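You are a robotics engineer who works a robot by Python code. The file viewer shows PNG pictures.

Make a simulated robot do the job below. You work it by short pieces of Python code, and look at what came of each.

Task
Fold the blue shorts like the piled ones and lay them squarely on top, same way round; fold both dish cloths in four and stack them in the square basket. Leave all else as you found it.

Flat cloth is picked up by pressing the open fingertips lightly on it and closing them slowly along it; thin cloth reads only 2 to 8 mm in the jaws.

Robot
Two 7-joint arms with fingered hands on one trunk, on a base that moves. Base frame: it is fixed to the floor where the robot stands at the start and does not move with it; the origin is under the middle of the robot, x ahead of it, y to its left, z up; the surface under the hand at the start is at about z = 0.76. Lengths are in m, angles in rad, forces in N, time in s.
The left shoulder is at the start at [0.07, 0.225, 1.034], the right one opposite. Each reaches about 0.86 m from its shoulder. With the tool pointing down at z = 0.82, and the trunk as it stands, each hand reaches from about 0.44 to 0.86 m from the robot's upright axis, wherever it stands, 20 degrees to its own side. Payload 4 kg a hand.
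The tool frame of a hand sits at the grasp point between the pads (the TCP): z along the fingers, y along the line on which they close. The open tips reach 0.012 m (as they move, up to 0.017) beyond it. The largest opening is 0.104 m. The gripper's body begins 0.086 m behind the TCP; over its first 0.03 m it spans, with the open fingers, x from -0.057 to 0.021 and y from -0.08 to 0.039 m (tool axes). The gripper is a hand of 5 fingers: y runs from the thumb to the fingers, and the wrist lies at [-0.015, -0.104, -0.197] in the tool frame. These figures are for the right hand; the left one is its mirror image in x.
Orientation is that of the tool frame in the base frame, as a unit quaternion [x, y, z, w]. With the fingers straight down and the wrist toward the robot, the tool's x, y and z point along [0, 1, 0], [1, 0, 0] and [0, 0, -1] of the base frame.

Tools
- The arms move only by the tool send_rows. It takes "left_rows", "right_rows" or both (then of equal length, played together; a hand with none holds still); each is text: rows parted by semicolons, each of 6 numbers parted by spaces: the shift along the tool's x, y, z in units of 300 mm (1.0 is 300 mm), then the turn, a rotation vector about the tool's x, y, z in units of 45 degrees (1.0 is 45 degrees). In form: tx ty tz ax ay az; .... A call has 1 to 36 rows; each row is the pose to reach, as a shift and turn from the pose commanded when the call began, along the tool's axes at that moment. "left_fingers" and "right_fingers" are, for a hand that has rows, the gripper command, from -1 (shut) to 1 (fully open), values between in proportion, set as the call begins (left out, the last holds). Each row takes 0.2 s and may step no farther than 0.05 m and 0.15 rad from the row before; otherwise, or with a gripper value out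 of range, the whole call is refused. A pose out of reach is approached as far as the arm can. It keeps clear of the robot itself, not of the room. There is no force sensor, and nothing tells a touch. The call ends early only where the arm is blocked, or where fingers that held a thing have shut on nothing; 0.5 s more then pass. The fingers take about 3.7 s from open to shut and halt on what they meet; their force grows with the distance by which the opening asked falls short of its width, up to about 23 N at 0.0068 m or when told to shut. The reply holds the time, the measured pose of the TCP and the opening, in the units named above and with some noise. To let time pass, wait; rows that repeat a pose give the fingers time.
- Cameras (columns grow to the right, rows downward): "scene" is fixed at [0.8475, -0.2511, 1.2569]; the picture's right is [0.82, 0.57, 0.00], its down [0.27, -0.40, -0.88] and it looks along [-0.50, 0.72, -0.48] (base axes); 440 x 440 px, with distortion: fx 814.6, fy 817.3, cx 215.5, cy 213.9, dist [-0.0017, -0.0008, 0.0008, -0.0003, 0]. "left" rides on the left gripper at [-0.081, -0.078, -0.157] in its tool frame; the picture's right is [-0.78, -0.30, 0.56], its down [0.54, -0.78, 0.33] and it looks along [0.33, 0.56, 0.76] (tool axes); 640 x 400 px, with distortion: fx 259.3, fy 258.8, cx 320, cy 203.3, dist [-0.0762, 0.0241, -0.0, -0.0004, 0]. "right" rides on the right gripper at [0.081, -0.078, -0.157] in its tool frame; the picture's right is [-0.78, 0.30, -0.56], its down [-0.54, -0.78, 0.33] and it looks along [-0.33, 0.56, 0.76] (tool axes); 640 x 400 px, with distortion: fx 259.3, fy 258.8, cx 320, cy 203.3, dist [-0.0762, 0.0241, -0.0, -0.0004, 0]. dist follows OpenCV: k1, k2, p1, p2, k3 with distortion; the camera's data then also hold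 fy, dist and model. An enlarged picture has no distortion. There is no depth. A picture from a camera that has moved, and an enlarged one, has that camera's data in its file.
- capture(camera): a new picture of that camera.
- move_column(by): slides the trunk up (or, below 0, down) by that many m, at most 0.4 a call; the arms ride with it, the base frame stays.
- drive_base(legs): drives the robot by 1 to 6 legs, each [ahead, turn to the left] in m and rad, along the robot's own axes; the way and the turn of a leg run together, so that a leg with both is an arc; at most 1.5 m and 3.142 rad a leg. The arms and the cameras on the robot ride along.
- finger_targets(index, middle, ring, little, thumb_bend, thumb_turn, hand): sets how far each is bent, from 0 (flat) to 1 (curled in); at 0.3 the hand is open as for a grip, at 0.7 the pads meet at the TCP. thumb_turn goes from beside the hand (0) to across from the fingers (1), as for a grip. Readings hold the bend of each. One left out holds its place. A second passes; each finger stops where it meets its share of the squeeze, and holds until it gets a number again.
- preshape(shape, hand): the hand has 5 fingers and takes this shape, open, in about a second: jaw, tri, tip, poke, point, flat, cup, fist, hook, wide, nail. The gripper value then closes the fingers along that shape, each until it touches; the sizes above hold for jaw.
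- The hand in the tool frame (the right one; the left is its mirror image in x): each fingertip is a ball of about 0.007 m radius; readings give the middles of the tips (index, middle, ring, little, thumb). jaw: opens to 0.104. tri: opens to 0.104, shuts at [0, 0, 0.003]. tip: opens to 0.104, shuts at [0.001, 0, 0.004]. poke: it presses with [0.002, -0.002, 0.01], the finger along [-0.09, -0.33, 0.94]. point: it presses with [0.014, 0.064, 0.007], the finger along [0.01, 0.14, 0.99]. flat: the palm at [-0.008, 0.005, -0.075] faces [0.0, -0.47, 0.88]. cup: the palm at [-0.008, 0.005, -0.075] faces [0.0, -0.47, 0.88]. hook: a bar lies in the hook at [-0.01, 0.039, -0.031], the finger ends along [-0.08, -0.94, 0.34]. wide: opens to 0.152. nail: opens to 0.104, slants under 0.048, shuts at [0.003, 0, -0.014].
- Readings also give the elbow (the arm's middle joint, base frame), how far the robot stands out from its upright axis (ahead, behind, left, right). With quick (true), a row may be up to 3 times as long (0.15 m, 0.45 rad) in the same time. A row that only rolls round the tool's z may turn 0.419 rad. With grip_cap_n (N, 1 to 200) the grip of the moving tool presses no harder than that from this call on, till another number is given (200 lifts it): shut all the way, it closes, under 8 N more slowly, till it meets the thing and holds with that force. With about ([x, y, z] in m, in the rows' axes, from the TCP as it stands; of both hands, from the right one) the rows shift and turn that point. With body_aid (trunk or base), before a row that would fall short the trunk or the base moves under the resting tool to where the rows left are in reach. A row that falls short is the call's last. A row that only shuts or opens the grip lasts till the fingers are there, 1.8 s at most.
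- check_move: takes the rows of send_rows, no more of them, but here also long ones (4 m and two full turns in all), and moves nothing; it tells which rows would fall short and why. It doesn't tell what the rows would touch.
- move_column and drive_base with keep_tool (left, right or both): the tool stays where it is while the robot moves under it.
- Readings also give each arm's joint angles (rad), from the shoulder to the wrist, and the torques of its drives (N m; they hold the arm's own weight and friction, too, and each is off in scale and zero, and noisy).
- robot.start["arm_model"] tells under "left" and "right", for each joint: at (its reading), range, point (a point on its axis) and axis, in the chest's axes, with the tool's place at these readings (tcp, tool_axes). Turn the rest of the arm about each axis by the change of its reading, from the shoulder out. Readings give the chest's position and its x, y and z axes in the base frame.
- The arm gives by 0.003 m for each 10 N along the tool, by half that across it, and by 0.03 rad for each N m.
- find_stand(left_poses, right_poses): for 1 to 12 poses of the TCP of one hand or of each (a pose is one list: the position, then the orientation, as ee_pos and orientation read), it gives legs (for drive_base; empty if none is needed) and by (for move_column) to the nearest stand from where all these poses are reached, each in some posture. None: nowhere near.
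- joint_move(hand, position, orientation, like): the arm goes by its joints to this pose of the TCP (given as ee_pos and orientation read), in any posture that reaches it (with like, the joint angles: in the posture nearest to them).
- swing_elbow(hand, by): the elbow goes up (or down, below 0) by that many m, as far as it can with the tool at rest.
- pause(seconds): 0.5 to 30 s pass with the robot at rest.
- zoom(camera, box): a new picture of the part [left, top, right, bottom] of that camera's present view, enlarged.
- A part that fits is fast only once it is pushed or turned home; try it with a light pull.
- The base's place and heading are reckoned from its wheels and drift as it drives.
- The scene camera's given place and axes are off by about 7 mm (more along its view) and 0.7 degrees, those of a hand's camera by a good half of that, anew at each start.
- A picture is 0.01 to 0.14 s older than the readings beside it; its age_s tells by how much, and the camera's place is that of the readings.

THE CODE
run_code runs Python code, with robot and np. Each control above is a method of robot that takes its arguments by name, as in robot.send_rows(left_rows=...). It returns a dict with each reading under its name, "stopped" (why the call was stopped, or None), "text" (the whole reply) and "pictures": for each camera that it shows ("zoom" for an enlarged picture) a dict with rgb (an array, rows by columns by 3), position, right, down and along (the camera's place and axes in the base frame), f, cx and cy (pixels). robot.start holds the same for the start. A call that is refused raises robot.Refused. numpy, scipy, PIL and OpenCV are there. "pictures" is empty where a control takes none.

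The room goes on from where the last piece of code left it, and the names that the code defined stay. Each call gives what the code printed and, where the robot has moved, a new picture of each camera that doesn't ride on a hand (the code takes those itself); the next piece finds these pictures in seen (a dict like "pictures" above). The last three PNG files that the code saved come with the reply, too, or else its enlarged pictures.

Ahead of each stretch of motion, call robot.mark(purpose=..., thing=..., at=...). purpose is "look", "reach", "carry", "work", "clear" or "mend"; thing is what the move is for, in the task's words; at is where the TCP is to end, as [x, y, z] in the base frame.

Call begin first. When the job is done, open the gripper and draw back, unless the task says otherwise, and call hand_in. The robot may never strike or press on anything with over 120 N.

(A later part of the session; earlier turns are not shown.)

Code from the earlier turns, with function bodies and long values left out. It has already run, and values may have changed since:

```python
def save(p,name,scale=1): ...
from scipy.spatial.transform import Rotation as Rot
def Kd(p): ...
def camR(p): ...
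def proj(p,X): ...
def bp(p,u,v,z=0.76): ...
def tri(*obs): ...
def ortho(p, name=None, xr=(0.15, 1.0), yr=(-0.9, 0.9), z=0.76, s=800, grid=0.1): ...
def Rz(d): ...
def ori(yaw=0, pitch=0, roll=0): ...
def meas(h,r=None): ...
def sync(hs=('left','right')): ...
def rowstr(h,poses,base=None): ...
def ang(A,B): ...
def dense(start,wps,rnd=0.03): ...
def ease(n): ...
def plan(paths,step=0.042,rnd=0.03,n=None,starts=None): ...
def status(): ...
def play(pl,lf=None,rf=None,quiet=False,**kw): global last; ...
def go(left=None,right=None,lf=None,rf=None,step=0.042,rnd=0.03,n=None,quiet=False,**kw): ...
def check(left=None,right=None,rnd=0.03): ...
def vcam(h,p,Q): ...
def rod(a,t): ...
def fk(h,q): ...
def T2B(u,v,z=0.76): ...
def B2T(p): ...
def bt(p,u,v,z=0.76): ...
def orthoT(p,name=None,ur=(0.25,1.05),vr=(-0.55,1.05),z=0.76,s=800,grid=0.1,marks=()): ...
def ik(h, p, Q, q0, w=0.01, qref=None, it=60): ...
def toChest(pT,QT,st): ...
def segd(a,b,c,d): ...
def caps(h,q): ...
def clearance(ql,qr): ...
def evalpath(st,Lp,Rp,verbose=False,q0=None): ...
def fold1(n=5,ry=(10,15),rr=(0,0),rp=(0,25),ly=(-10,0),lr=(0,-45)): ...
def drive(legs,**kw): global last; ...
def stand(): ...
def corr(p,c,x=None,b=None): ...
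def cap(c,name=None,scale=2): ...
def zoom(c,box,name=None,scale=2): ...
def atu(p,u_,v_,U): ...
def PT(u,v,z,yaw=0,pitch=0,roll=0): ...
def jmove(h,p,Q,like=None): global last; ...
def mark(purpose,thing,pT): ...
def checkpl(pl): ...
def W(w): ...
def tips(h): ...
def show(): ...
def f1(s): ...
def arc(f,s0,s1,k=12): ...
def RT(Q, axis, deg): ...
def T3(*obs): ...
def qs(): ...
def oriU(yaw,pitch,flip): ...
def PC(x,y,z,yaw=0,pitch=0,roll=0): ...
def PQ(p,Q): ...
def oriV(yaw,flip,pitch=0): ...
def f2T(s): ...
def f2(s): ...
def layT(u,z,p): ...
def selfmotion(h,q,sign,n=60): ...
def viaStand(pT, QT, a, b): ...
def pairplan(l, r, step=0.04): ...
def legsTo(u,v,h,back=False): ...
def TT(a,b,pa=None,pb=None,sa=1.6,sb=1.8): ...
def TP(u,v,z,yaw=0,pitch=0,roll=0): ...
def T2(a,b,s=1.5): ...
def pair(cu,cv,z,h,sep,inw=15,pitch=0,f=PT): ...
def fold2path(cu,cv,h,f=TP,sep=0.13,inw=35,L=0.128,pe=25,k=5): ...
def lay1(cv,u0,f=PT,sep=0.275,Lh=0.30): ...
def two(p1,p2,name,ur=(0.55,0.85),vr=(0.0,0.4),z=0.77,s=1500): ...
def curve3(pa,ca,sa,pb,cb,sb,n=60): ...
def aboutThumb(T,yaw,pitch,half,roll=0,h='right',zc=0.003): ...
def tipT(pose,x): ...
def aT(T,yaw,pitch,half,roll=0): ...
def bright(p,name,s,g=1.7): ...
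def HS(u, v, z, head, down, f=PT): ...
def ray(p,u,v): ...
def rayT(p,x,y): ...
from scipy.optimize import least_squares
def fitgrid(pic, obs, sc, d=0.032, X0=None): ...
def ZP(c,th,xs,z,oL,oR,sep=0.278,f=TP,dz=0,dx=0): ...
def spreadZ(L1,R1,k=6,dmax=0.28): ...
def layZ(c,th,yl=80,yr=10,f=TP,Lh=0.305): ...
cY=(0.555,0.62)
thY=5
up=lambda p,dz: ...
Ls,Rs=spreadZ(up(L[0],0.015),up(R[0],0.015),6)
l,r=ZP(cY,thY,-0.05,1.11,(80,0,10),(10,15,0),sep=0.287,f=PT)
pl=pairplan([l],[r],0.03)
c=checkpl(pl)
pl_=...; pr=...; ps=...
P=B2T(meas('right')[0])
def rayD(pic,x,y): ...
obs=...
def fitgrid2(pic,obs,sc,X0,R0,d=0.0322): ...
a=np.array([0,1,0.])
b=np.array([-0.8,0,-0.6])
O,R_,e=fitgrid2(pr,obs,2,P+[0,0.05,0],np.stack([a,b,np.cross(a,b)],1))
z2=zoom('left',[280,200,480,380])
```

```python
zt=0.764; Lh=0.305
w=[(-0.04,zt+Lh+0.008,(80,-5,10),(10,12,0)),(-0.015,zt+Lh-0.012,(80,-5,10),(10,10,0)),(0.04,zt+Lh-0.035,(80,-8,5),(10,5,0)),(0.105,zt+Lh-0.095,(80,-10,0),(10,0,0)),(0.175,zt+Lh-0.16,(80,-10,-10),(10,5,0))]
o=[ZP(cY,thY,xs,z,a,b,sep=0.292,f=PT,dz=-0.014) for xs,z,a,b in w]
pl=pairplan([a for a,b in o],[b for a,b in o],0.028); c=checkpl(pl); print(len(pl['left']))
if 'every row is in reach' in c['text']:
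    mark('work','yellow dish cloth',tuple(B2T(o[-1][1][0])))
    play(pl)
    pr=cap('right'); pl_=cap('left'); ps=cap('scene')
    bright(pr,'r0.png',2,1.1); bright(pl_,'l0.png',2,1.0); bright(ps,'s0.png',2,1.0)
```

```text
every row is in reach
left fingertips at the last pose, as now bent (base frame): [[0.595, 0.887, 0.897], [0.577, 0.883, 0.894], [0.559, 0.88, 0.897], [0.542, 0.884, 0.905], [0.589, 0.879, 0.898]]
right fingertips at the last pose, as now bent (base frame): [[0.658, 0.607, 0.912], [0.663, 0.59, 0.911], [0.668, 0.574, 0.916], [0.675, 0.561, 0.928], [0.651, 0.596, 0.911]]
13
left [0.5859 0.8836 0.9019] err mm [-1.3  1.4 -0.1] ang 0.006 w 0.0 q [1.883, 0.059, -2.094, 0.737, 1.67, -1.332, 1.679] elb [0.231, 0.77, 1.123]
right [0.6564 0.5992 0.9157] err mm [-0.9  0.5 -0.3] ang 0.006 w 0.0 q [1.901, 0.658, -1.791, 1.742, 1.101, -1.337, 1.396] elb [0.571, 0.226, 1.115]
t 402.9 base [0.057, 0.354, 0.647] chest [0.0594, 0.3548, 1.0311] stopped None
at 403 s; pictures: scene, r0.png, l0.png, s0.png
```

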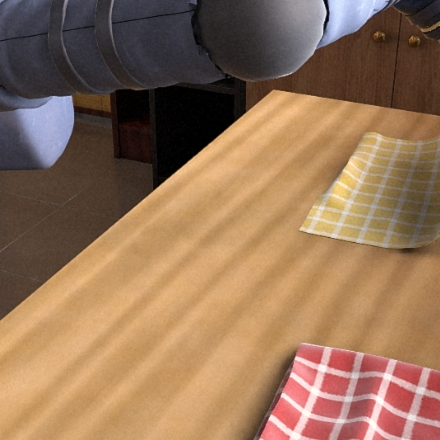

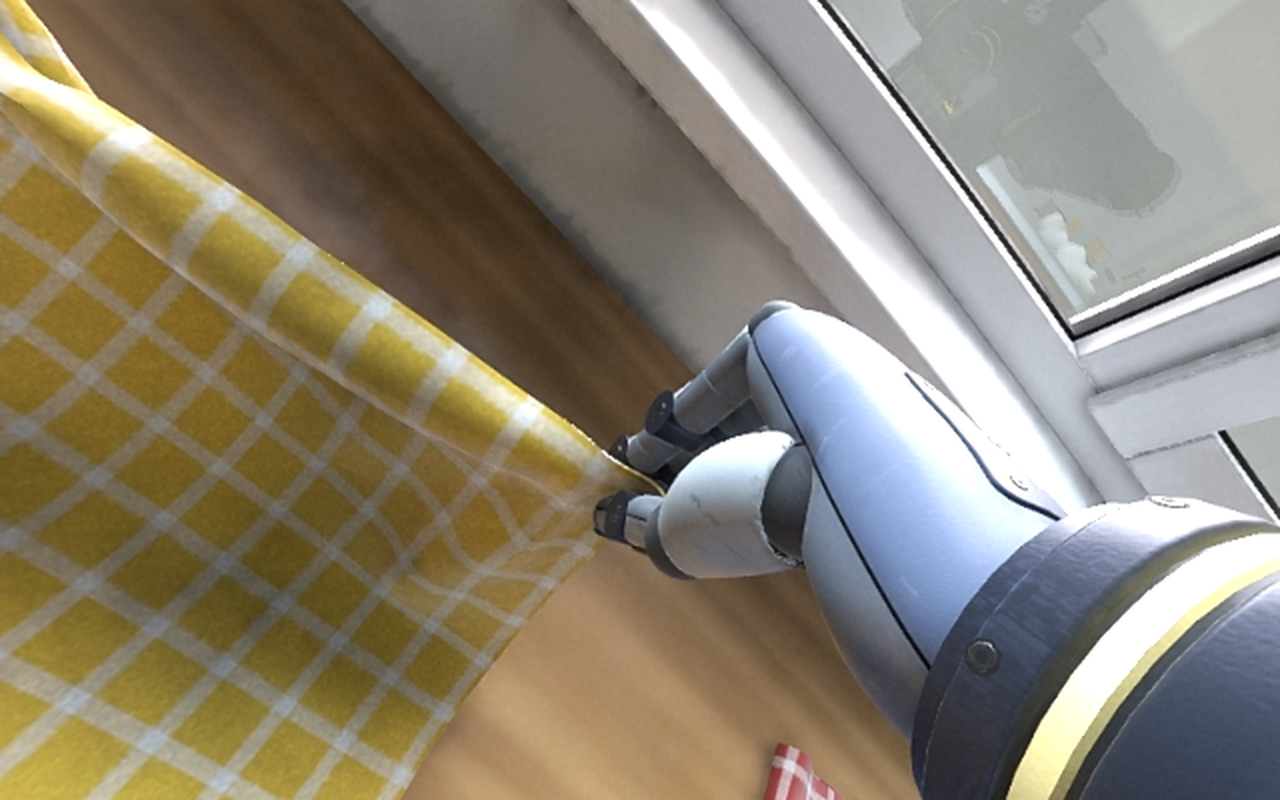

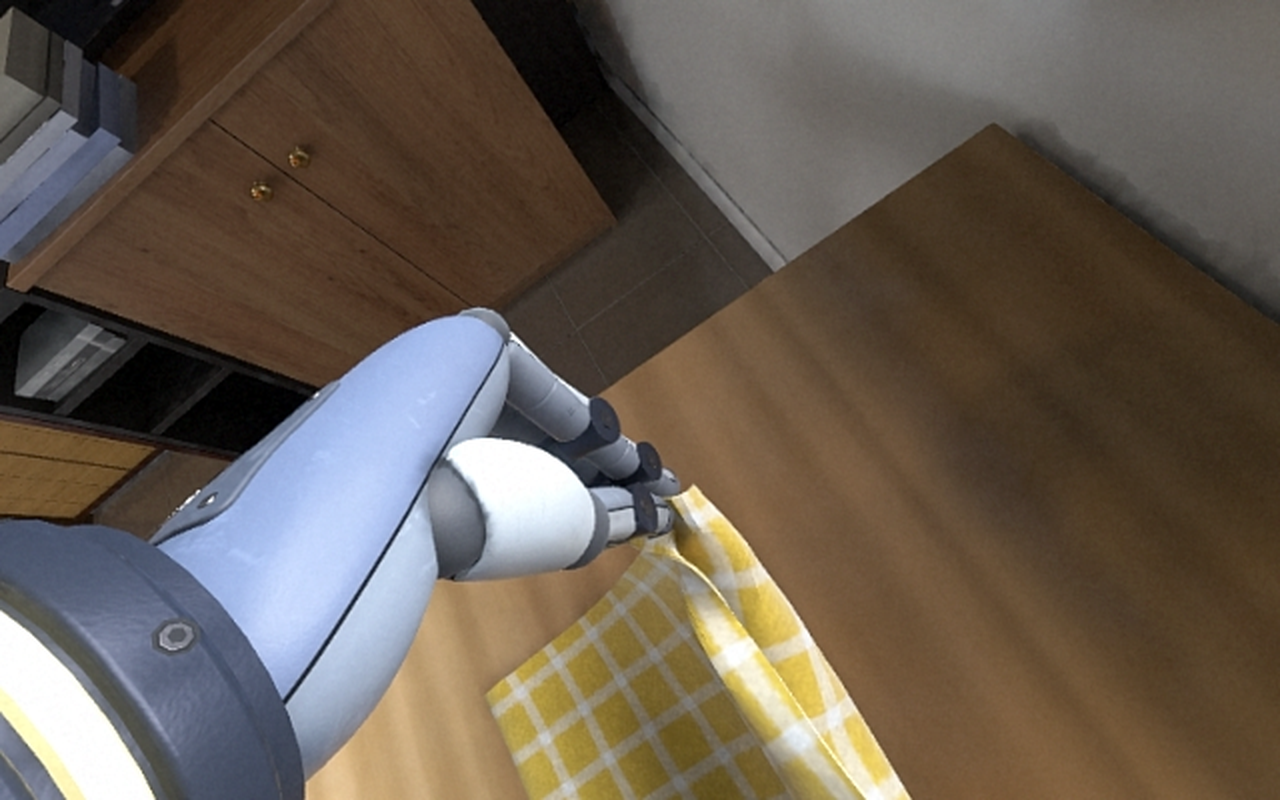

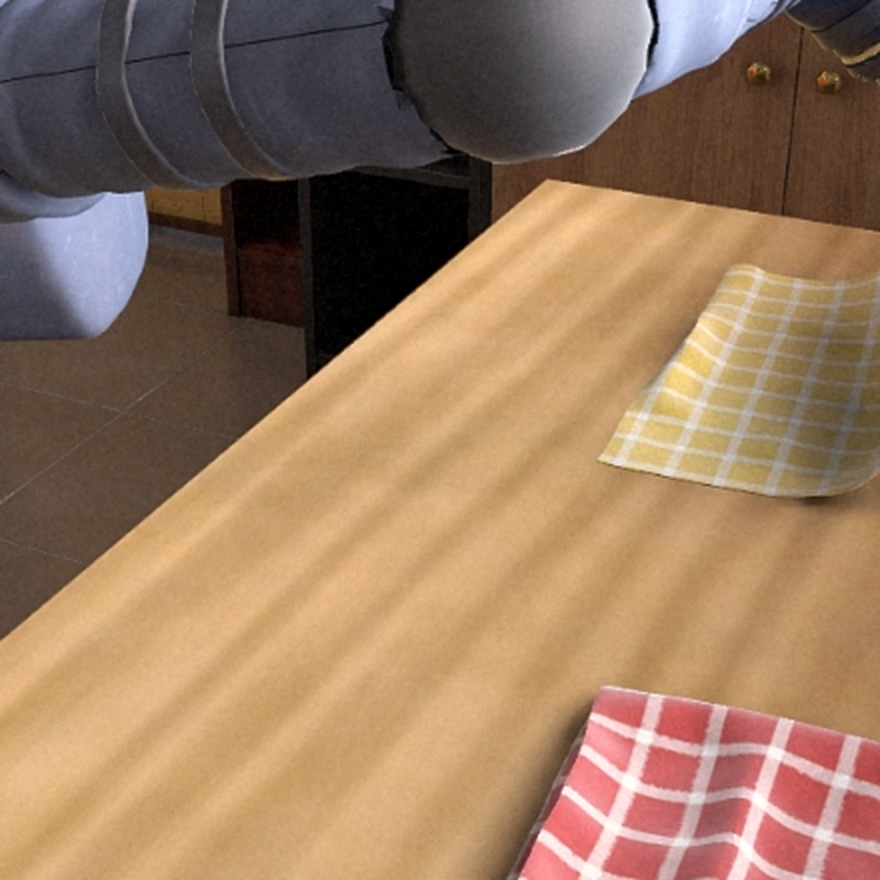

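```python
print('C',bt(ps,598/2,460/2,0.764),'D',bt(ps,730/2,267/2,0.766),bt(pl_,487/2,693/2,0.766),T3((ps,730/2,267/2),(pl_,487/2,693/2)))
print('side',bt(ps,770/2,495/2,0.763),bt(pr,405/2,795/2,0.765),bt(pr,440/2,735/2,0.77), 'lside',bt(pl_,560/2,632/2,0.764),bt(pl_,610/2,590/2,0.765),'hem',bt(pl_,528/2,798/2,0.765))
print('table edge check',bt(ps,548/2,180/2,0.762),bt(pl_,993/2,123/2,0.762),bt(pl_,590/2,395/2,0.762))
print(B2T(meas('left')[0]),B2T(meas('right')[0]))
```

```text
C [0.5345 0.4538 0.764 ] D [0.5285 0.7779 0.766 ] [0.5268 0.7675 0.766 ] (array([0.5309, 0.7668, 0.7709]), np.float64(0.0003))
side [0.6409 0.4591 0.763 ] [0.6354 0.4523 0.765 ] [0.662  0.4565 0.77  ] lside [0.5918 0.7773 0.764 ] [0.6355 0.7833 0.765 ] hem [0.5284 0.7012 0.765 ]
table edge check [0.3273 0.9097 0.762 ] [1.0093 0.9036 0.762 ] [0.6841 0.9088 0.762 ]
[0.7155 0.7823 0.9019] [0.7412 0.4904 0.9157]
at 403 s; pictures: none, as the robot has not moved
```

```python
Lw=[PT(0.668,0.772,0.888,85,-10,-10),PT(0.615,0.764,0.864,85,-12,-10),PT(0.573,0.758,0.828,85,-15,-10),PT(0.551,0.755,0.80,85,-15,-10),PT(0.544,0.754,0.786,85,-15,-10)]
Rw=[PT(0.69,0.483,0.897,15,15,0),PT(0.633,0.477,0.87,15,22,-5),PT(0.59,0.473,0.83,15,28,-8),PT(0.566,0.471,0.80,15,30,-10),PT(0.557,0.470,0.785,15,30,-10)]
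pl=pairplan(Lw,Rw,0.025); c=checkpl(pl); print(len(pl['left']))
if 'every row is in reach' in c['text']:
    mark('work','yellow dish cloth',(0.557,0.47,0.785))
    play(pl)
    pr=cap('right'); pl_=cap('left'); ps=cap('scene')
    bright(pr,'r0.png',2,1.1); bright(pl_,'l0.png',2,1.0); bright(ps,'s0.png',2,1.0); show()
```

```text
every row is in reach
left fingertips at the last pose, as now bent (base frame): [[0.429, 0.833, 0.781], [0.41, 0.829, 0.779], [0.393, 0.826, 0.781], [0.376, 0.831, 0.789], [0.422, 0.826, 0.783]]
right fingertips at the last pose, as now bent (base frame): [[0.479, 0.559, 0.782], [0.485, 0.542, 0.784], [0.488, 0.526, 0.79], [0.489, 0.513, 0.803], [0.474, 0.547, 0.778]]
11
left [0.4197 0.8301 0.786 ] err mm [-1.1  1.   0. ] ang 0.004 w 0.0 q [1.941, 0.546, -2.18, 1.749, 1.384, -1.192, 2.248] elb [0.103, 0.868, 1.126]
right [0.4766 0.5512 0.7847] err mm [-1.   0.7 -0.3] ang 0.007 w 0.0 q [1.696, 0.225, -2.183, 2.307, 0.527, -2.014, 2.278] elb [0.544, 0.368, 1.061]
t 406.4 base [0.057, 0.354, 0.647] chest [0.0597, 0.3545, 1.0313] stopped None
left T [0.5431 0.7552 0.786 ] w 0.0 bend [0.67, 0.71, 0.72, 0.72, 0.7, 1.0] tq [16.0, -0.26, 5.78, -2.14, -0.4, -0.33, 0.01]
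   tips [[-0.0083, 0.004, 0.0044], [0.0111, 0.0019, 0.0051], [0.0284, -0.001, 0.0009], [0.0426, 0.0019, -0.0119], [-0.0004, -0.0032, 0.004]]
   tipz [0.7752 0.7718 0.7736 0.7826 0.7761]
right T [0.5561 0.4708 0.7847] w 0.0 bend [0.69, 0.71, 0.72, 0.72, 0.7, 1.0] tq [19.44, -0.51, 5.06, 0.55, -0.68, -0.8, 0.08]
   tips [[0.0064, 0.0034, 0.0044], [-0.0109, 0.0025, 0.0046], [-0.0276, 0.0002, 0.0004], [-0.0423, 0.0018, -0.0116], [-0.001, -0.0069, 0.0039]]
   tipz [0.7745 0.7769 0.7823 0.7959 0.7711]
at 407 s; pictures: scene, r0.png, l0.png, s0.png
```

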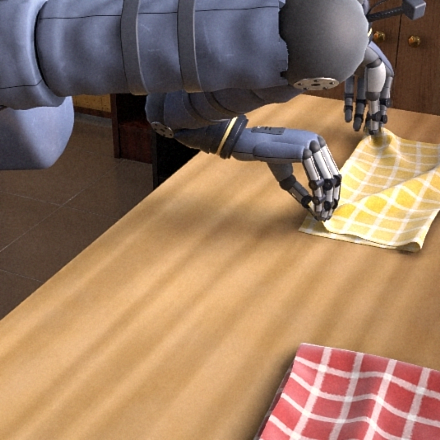

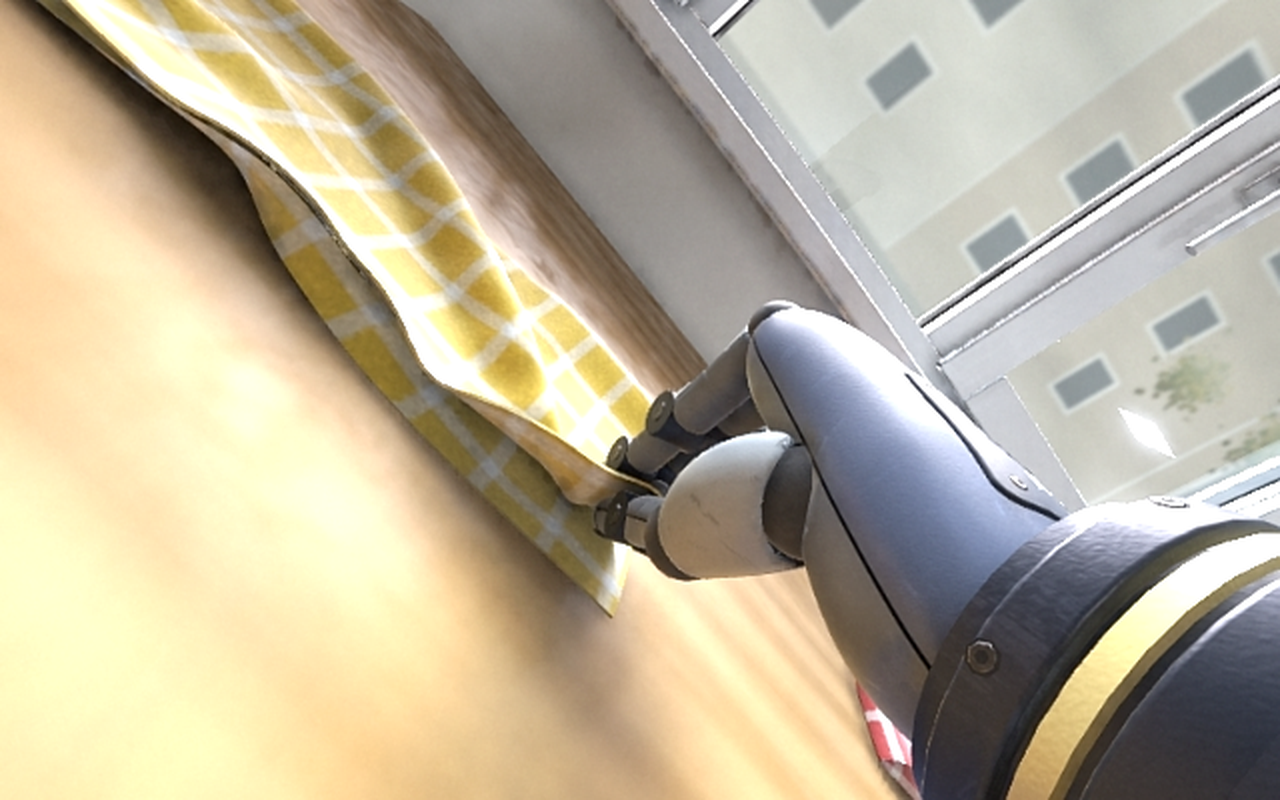

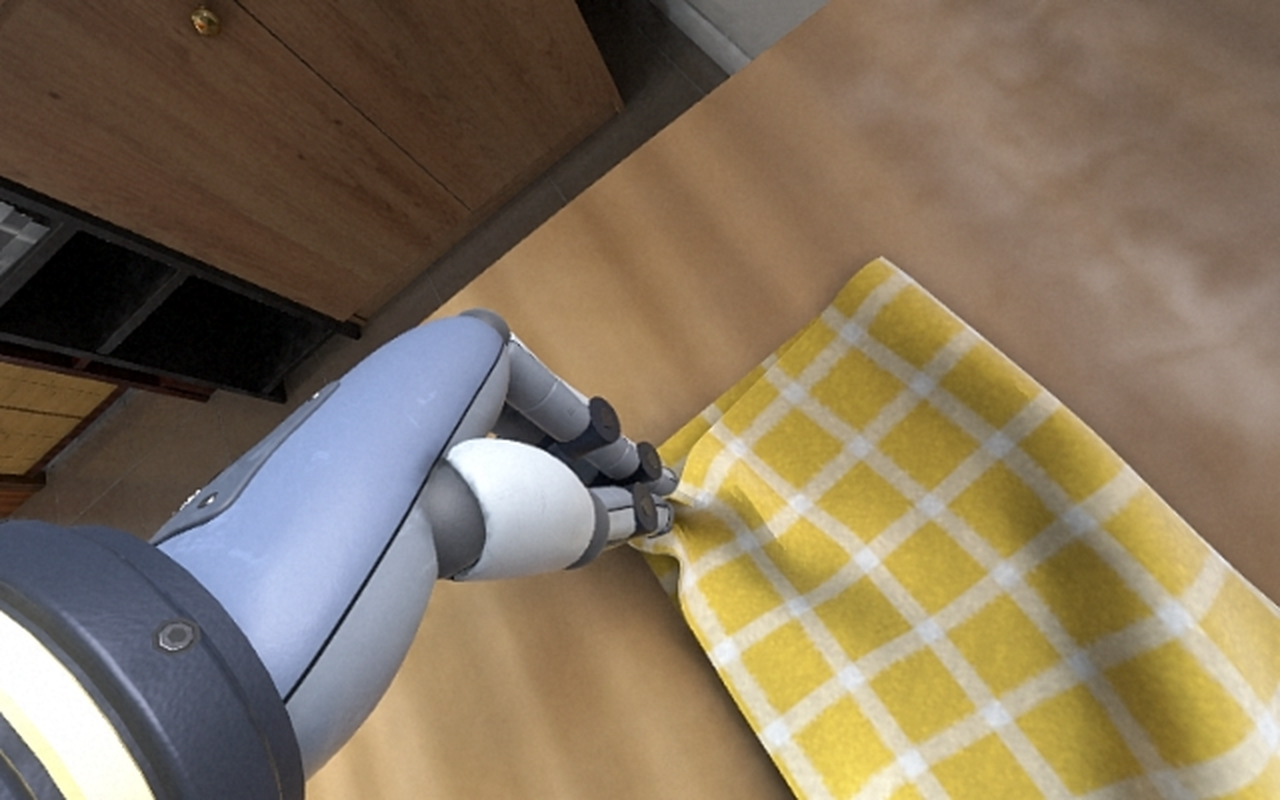

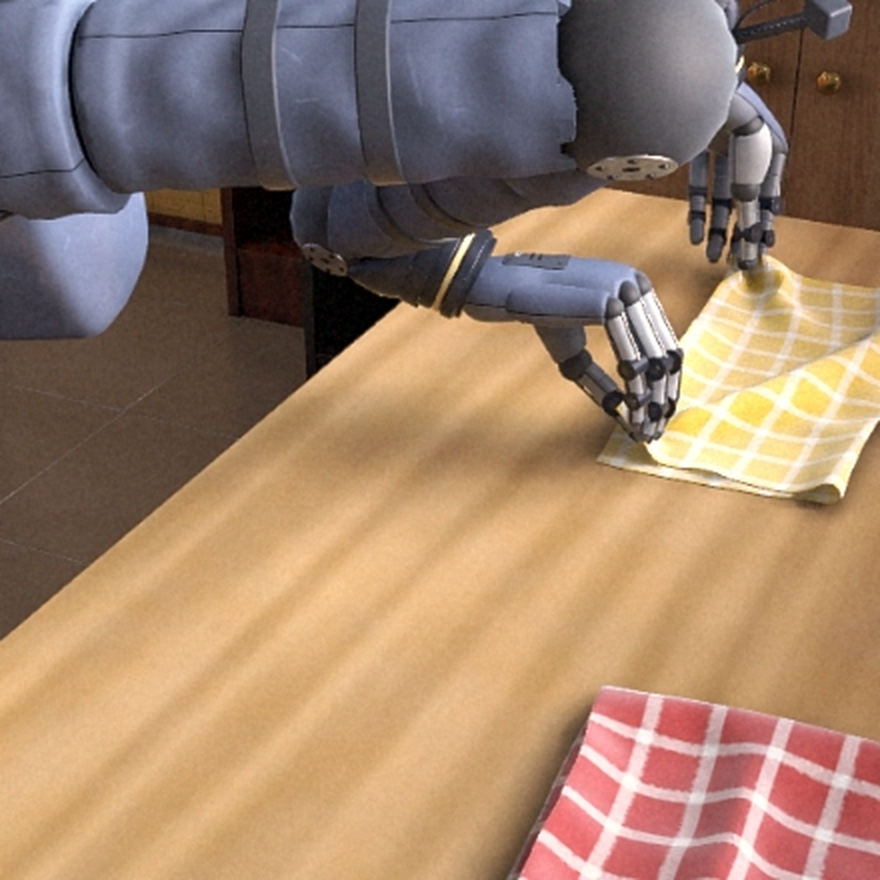

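```python
two(pl_,ps,'o.png',(0.48,0.76),(0.42,0.83),0.768,2000)
print('crease L',bt(pl_,882/2,257/2,0.772),bt(pl_,1278/2,603/2,0.775),'crease R',bt(ps,843/2,495/2,0.768))
print('C',bt(pr,611/2,616/2,0.763))
z3=zoom('scene',[280,120,440,280]); bright(z3,'z0.png',2,1.0)
```

```text
crease L [0.6687 0.7825 0.772 ] [0.6814 0.6316 0.775 ] crease R [0.6816 0.4688 0.768 ]
C [0.5246 0.4511 0.763 ]
at 407 s; pictures: o.png, z0.png
```

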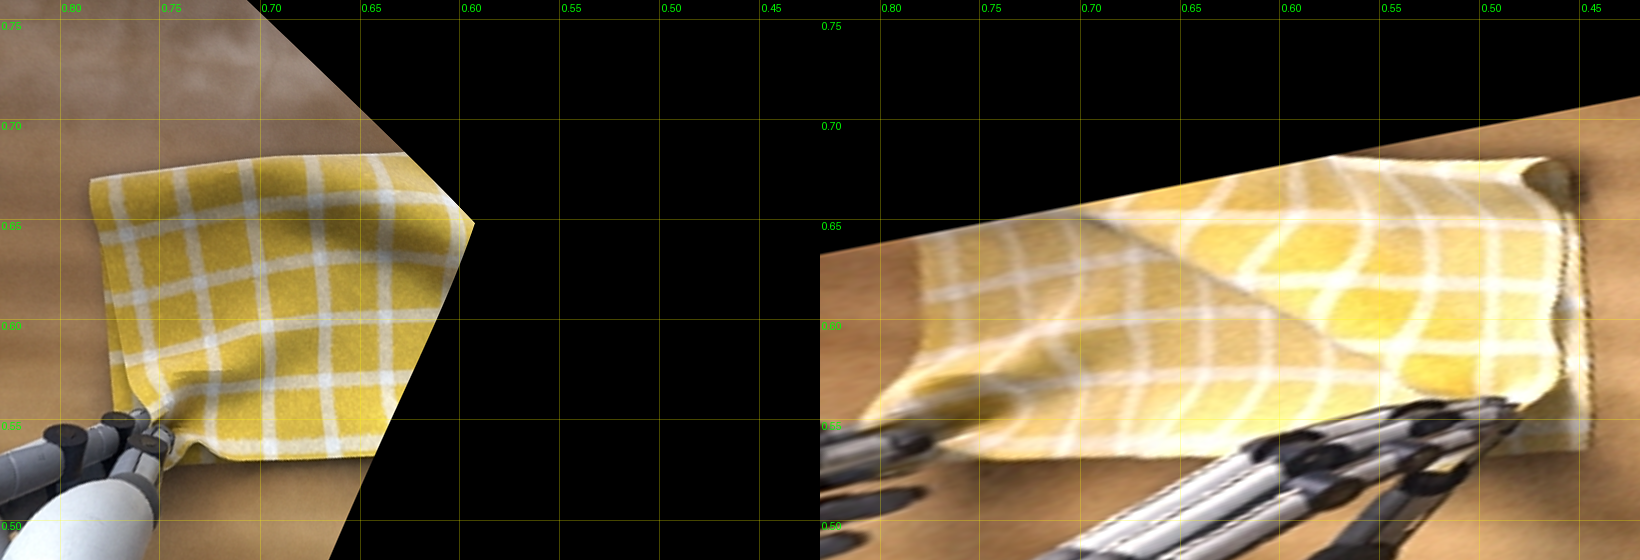

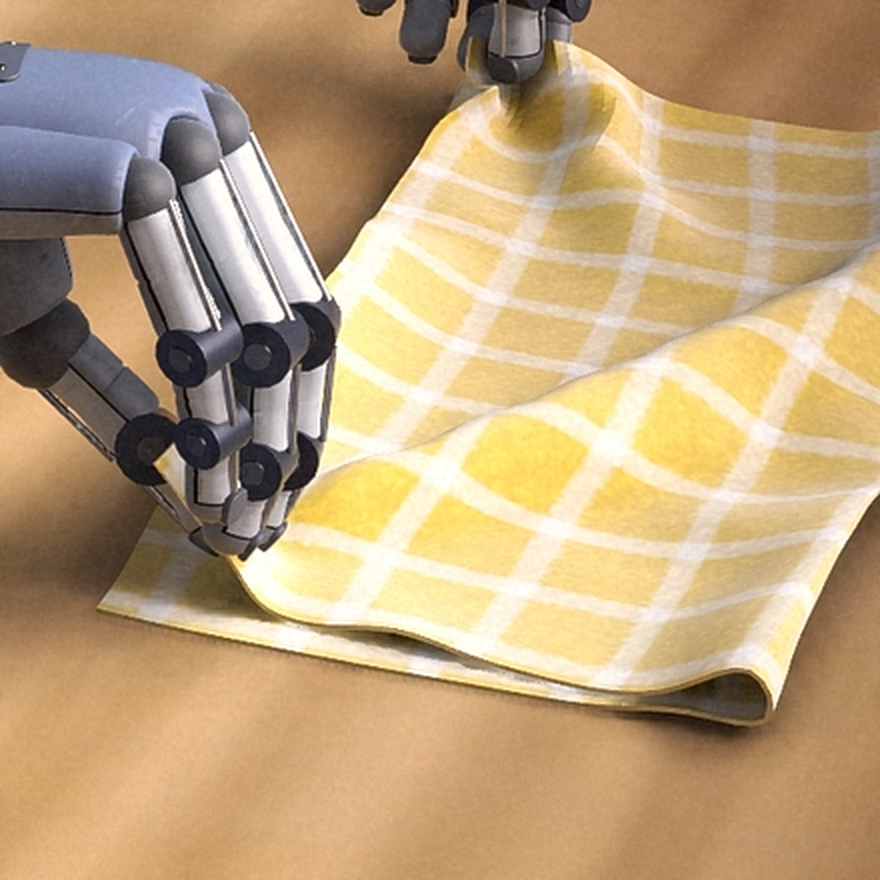

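```python
Lw=[PT(0.543,0.757,0.782,87,-8,-5),PT(0.542,0.785,0.779,88,0,0),PT(0.542,0.805,0.785,88,0,0),PT(0.55,0.80,0.825,89,0,0)]
Rw=[PT(0.552,0.469,0.783,15,18,-6),PT(0.524,0.463,0.779,15,4,0),PT(0.505,0.458,0.785,15,2,0),PT(0.51,0.445,0.825,18,0,0)]
c=check(left=Lw+[PT(0.607,0.615,0.85,93)],right=Rw+[PT(0.60,0.30,0.88,55),PT(0.70,0.21,0.87,90)])
print(evalpath(stand(),[TP(0.55,0.8,0.825,89),TP(0.58,0.70,0.85,91),TP(0.607,0.615,0.85,93),TP(0.607,0.615,0.772,93),TP(0.607,0.615,1.0,93)],[TP(0.51,0.445,0.825,18),TP(0.6,0.3,0.88,55),TP(0.7,0.21,0.87,90),TP(0.7,0.21,0.87,90),TP(0.7,0.21,0.772,90)],True,qs()))
if 'every row is in reach' in c['text']:
    mark('clear','yellow dish cloth',(0.51,0.445,0.825))
    go(left=Lw[:1],right=Rw[:1],lf=W(0.03),rf=W(0.03),n=5,quiet=True)
    pl=pairplan(Lw[1:],Rw[1:],0.018); play(pl)
    pr=cap('right'); pl_=cap('left'); ps=cap('scene')
    bright(pr,'r0.png',2,1.1); bright(pl_,'l0.png',2,1.0); z3=zoom('scene',[280,120,440,280]); bright(z3,'z0.png',2,1.0)
```

```text
right hand would fall short: row 8 (row 8: joint 4 at its end (1 is at the shoulder); short by 0.023 m and 0.087 rad; another posture of the arm reaches the last pose; with body_aid the robot looks for a place from which the rows are in reach)
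left fingertips at the last pose, as now bent (base frame): [[0.511, 0.708, 0.845], [0.493, 0.701, 0.845], [0.477, 0.695, 0.85], [0.462, 0.695, 0.862], [0.506, 0.699, 0.846]]
right fingertips at the last pose, as now bent (base frame): [[0.651, 0.318, 0.866], [0.669, 0.32, 0.865], [0.686, 0.321, 0.87], [0.699, 0.325, 0.882], [0.66, 0.31, 0.866]]
[ 1.84  0.47 -1.98  1.57  1.26 -1.63  2.14] [ 1.89  0.55 -1.91  2.43  1.05 -1.57  2.09] 0.000 0.000 clr 0.154 0.115
[ 1.94  0.19 -2.04  1.49  1.49 -1.66  2.3 ] [ 1.8   1.5  -1.62  2.38  1.43 -1.09  0.47] 0.000 0.000 clr 0.227 0.210
[ 1.95 -0.06 -2.05  1.31  1.63 -1.68  2.37] [ 1.58  1.49 -1.47  1.75  2.07 -1.24 -0.87] 0.000 0.000 clr 0.245 0.231
[ 1.74 -0.05 -2.02  1.29  1.45 -1.67  2.44] [ 1.46  1.49 -1.34  1.75  2.06 -1.25 -0.87] 0.000 0.000 clr 0.231 0.245
[ 2.26 -0.1  -2.09  1.16  1.89 -1.76  2.12] [ 1.17  1.48 -1.33  1.74  2.05 -1.02 -1.01] 0.000 0.000 clr 0.325 0.193
[0.    0.154 0.115 1.162]
at 407 s; pictures: scene
```

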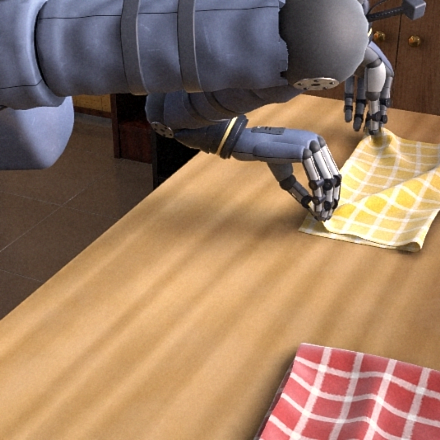

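```python
Rw=[PT(0.552,0.469,0.783,15,18,-6),PT(0.524,0.463,0.779,15,4,0),PT(0.508,0.459,0.786,15,2,0),PT(0.525,0.445,0.83,18,0,0)]
L2=[PT(0.59,0.70,0.86,91),PT(0.607,0.615,0.86,93)]; R2=[PT(0.65,0.38,0.87,45),PT(0.70,0.21,0.87,90)]
c=check(left=Lw+L2,right=Rw+R2)
if 'every row is in reach' in c['text']:
    mark('clear','yellow dish cloth',(0.525,0.445,0.83))
    go(left=Lw[:1],right=Rw[:1],lf=W(0.03),rf=W(0.03),n=5,quiet=True)
    pl=pairplan(Lw[1:],Rw[1:],0.018); play(pl)
    pr=cap('right'); pl_=cap('left'); ps=cap('scene')
    bright(pr,'r0.png',2,1.1); bright(pl_,'l0.png',2,1.0); z3=zoom('scene',[280,120,440,280]); bright(z3,'z0.png',2,1.0)
```

```text
every row is in reach
left fingertips at the last pose, as now bent (base frame): [[0.511, 0.708, 0.855], [0.493, 0.702, 0.855], [0.477, 0.695, 0.86], [0.462, 0.695, 0.872], [0.506, 0.699, 0.856]]
right fingertips at the last pose, as now bent (base frame): [[0.651, 0.318, 0.866], [0.669, 0.32, 0.865], [0.686, 0.321, 0.87], [0.699, 0.325, 0.882], [0.66, 0.31, 0.866]]
left [0.4192 0.8763 0.825 ] err mm [-0.4  0.8  0. ] ang 0.005 w 0.0306 q [1.922, 0.433, -2.11, 1.573, 1.349, -1.543, 2.166] elb [0.137, 0.85, 1.128]
right [0.4491 0.5218 0.8299] err mm [-0.7  0.9 -0.1] ang 0.002 w 0.0306 q [1.81, 0.614, -1.82, 2.407, 1.026, -1.613, 1.995] elb [0.575, 0.245, 1.093]
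t 410.9 base [0.057, 0.354, 0.647] chest [0.0598, 0.3546, 1.0316] stopped None
at 411 s; pictures: scene, r0.png, l0.png, z0.png
```

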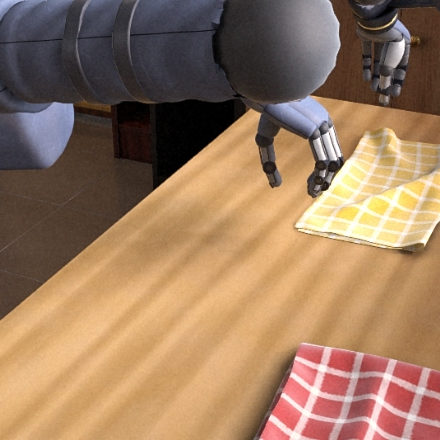

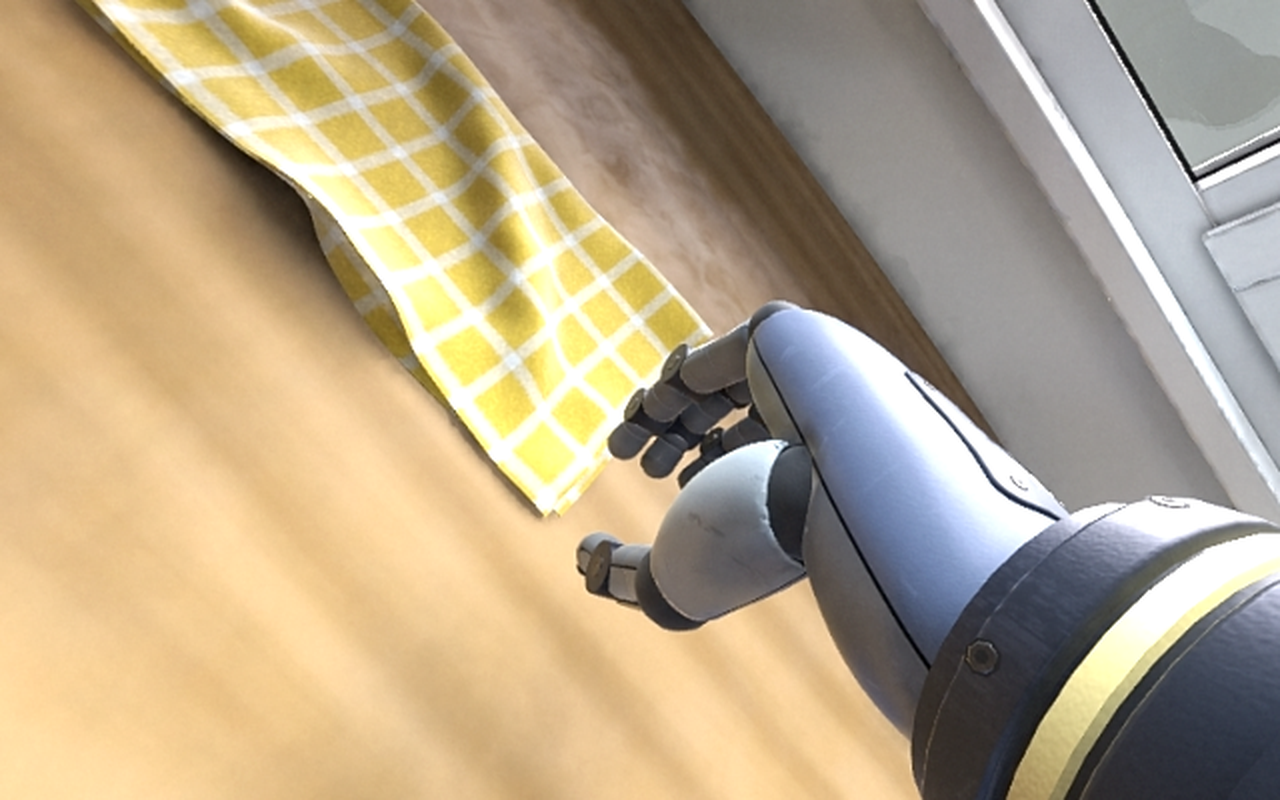

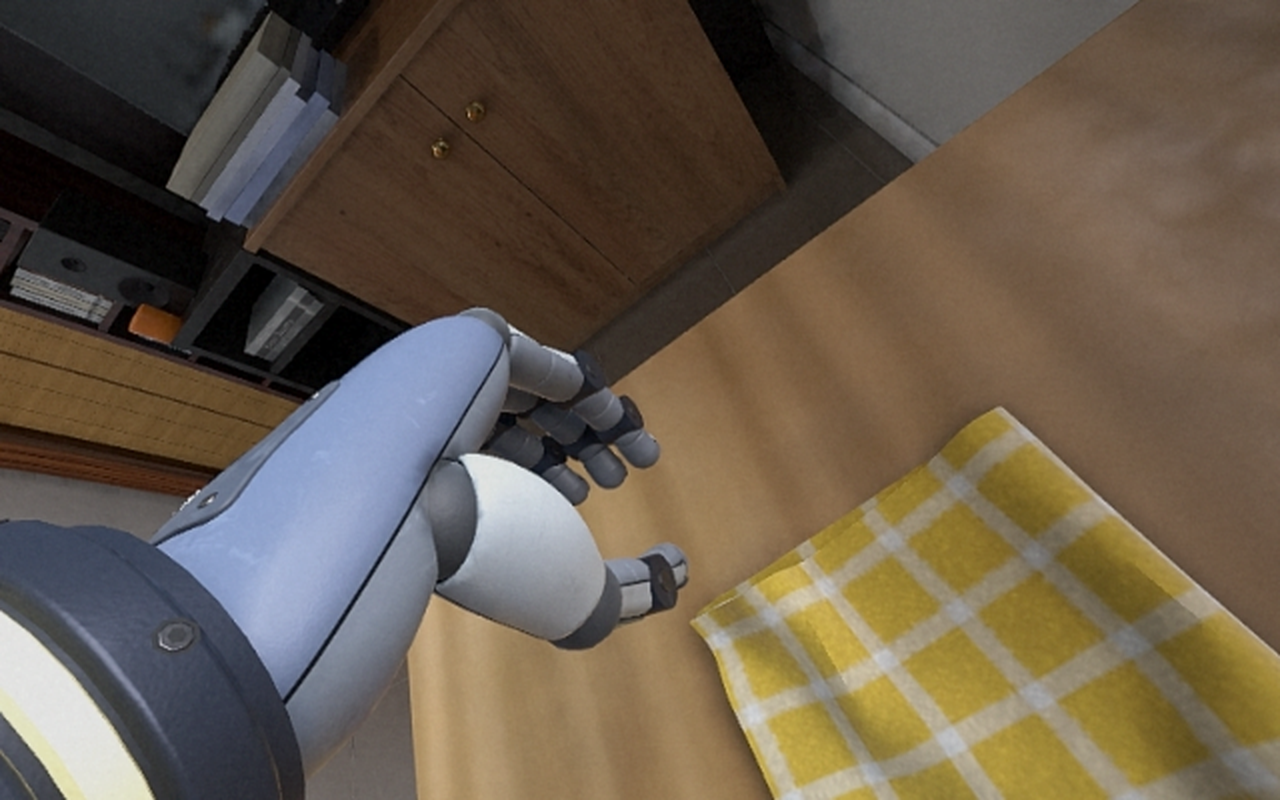

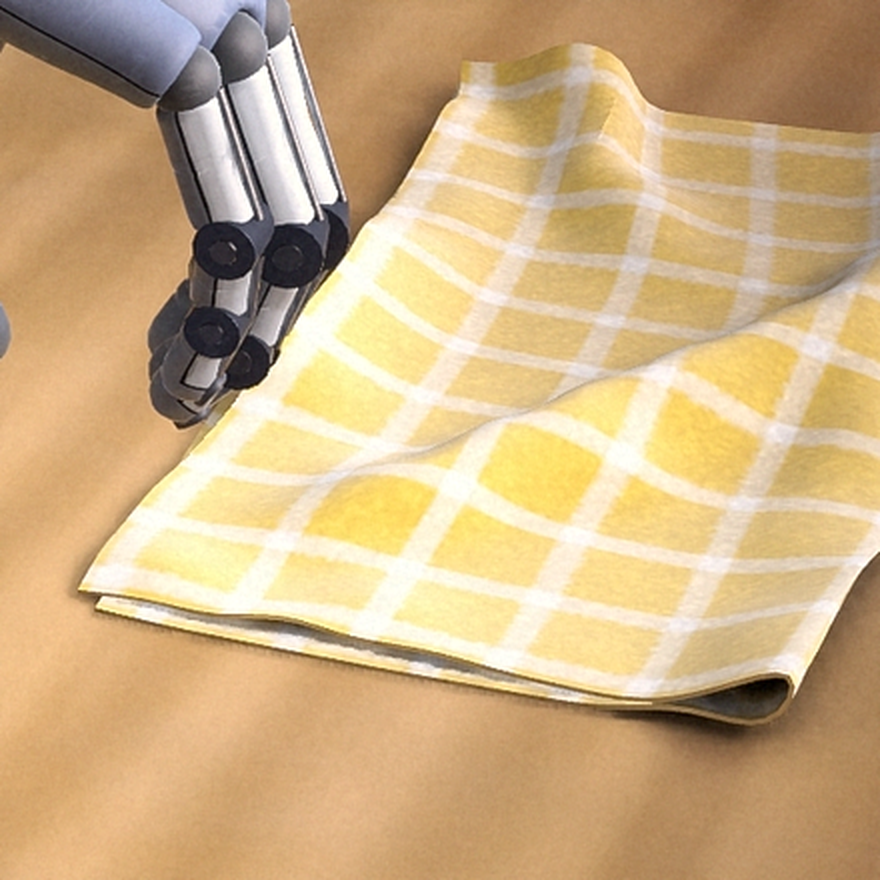

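```python
two(pl_,pr,'o.png',(0.48,0.74),(0.42,0.83),0.768,2000)
print('B',bt(pl_,692/2,622/2,0.77),'creaseL',bt(pl_,1000/2,406/2,0.773),'A',bt(pr,547/2,517/2,0.766),'C',bt(pr,560/2,515/2,0.763))
```

```text
B [0.5249 0.7653 0.77  ] creaseL [0.6708 0.7819 0.773 ] A [0.5216 0.4523 0.766 ] C [0.5284 0.4477 0.763 ]
at 411 s; pictures: o.png
```

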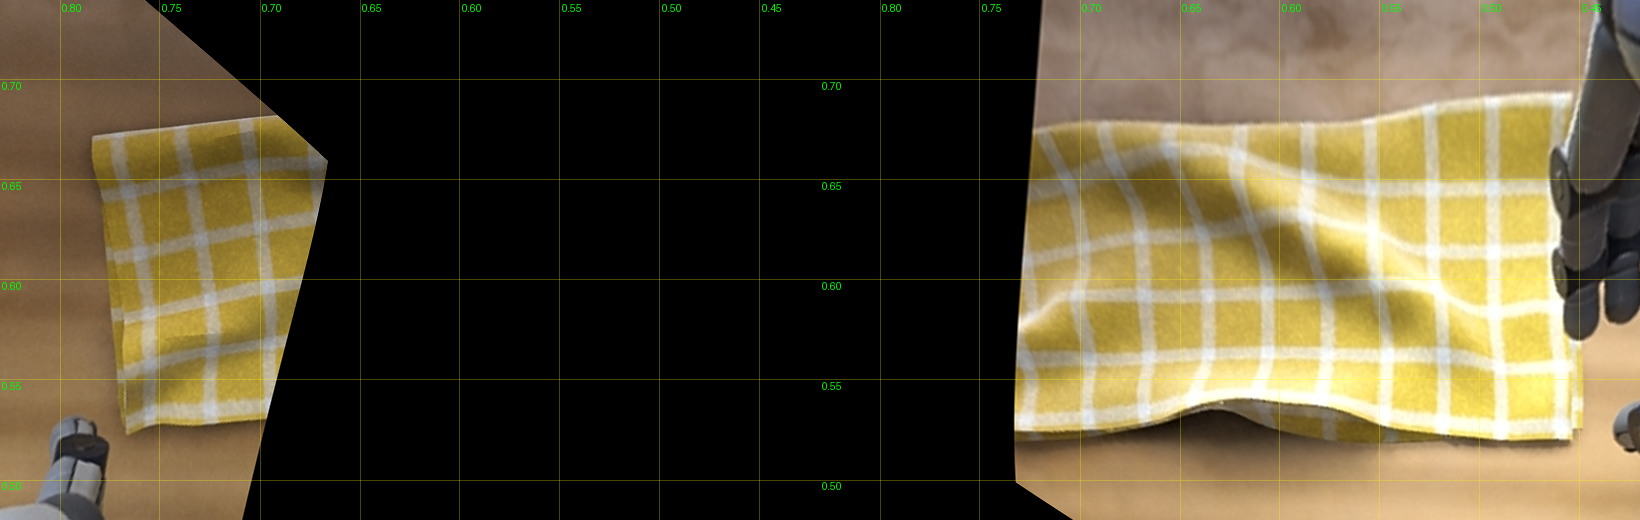

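```python
mark('reach','yellow dish cloth',(0.605,0.609,0.772))
go(left=[PT(0.585,0.70,0.845,91),PT(0.605,0.609,0.825,93)],right=[PT(0.65,0.38,0.87,45),PT(0.70,0.21,0.86,90)],lf=W(0.066),rf=W(0.07))
show()
pr=cap('right'); pl_=cap('left'); ps=cap('scene')
bright(pr,'r0.png',2,1.1); bright(pl_,'l0.png',2,1.0); two(pl_,pr,'o.png',(0.48,0.85),(0.0,0.8),0.768,1000)
```

```text
left [0.503  0.6957 0.8246] err mm [-0.5  0.4 -0.4] ang 0.007 w 0.0653 q [1.812, -0.037, -1.939, 1.318, 1.477, -1.765, 2.405] elb [0.254, 0.746, 1.104]
right [0.6582 0.316  0.8602] err mm [-0.9  0.2  0.2] ang 0.008 w 0.0695 q [1.831, 1.503, -1.768, 1.766, 2.091, -1.189, -0.894] elb [0.483, -0.018, 1.039]
t 413.8 base [0.057, 0.354, 0.647] chest [0.0599, 0.3543, 1.0321] stopped None
left T [0.6046 0.6095 0.8246] w 0.0653 bend [0.44, 0.45, 0.45, 0.44, 0.46, 1.0] tq [16.73, 2.46, 4.94, -2.1, -0.64, -0.56, 0.12]
   tips [[-0.006, 0.041, 0.0044], [0.0109, 0.0396, 0.0045], [0.0284, 0.0397, -0.0001], [0.0421, 0.0424, -0.0127], [0.0001, -0.0413, 0.0037]]
   tipz [0.8134 0.8133 0.8179 0.8305 0.8137]
right T [0.6992 0.2104 0.8602] w 0.0695 bend [0.43, 0.43, 0.43, 0.43, 0.44, 0.99] tq [10.43, -3.18, 8.8, -0.66, 0.33, 0.75, -0.05]
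   tips [[0.0055, 0.0422, 0.0035], [-0.0111, 0.0416, 0.0034], [-0.0278, 0.0416, 0.0003], [-0.0418, 0.044, -0.0129], [0.0002, -0.044, 0.0026]]
   tipz [0.8499 0.8501 0.8532 0.8665 0.8503]
at 414 s; pictures: scene, r0.png, l0.png, o.png
```

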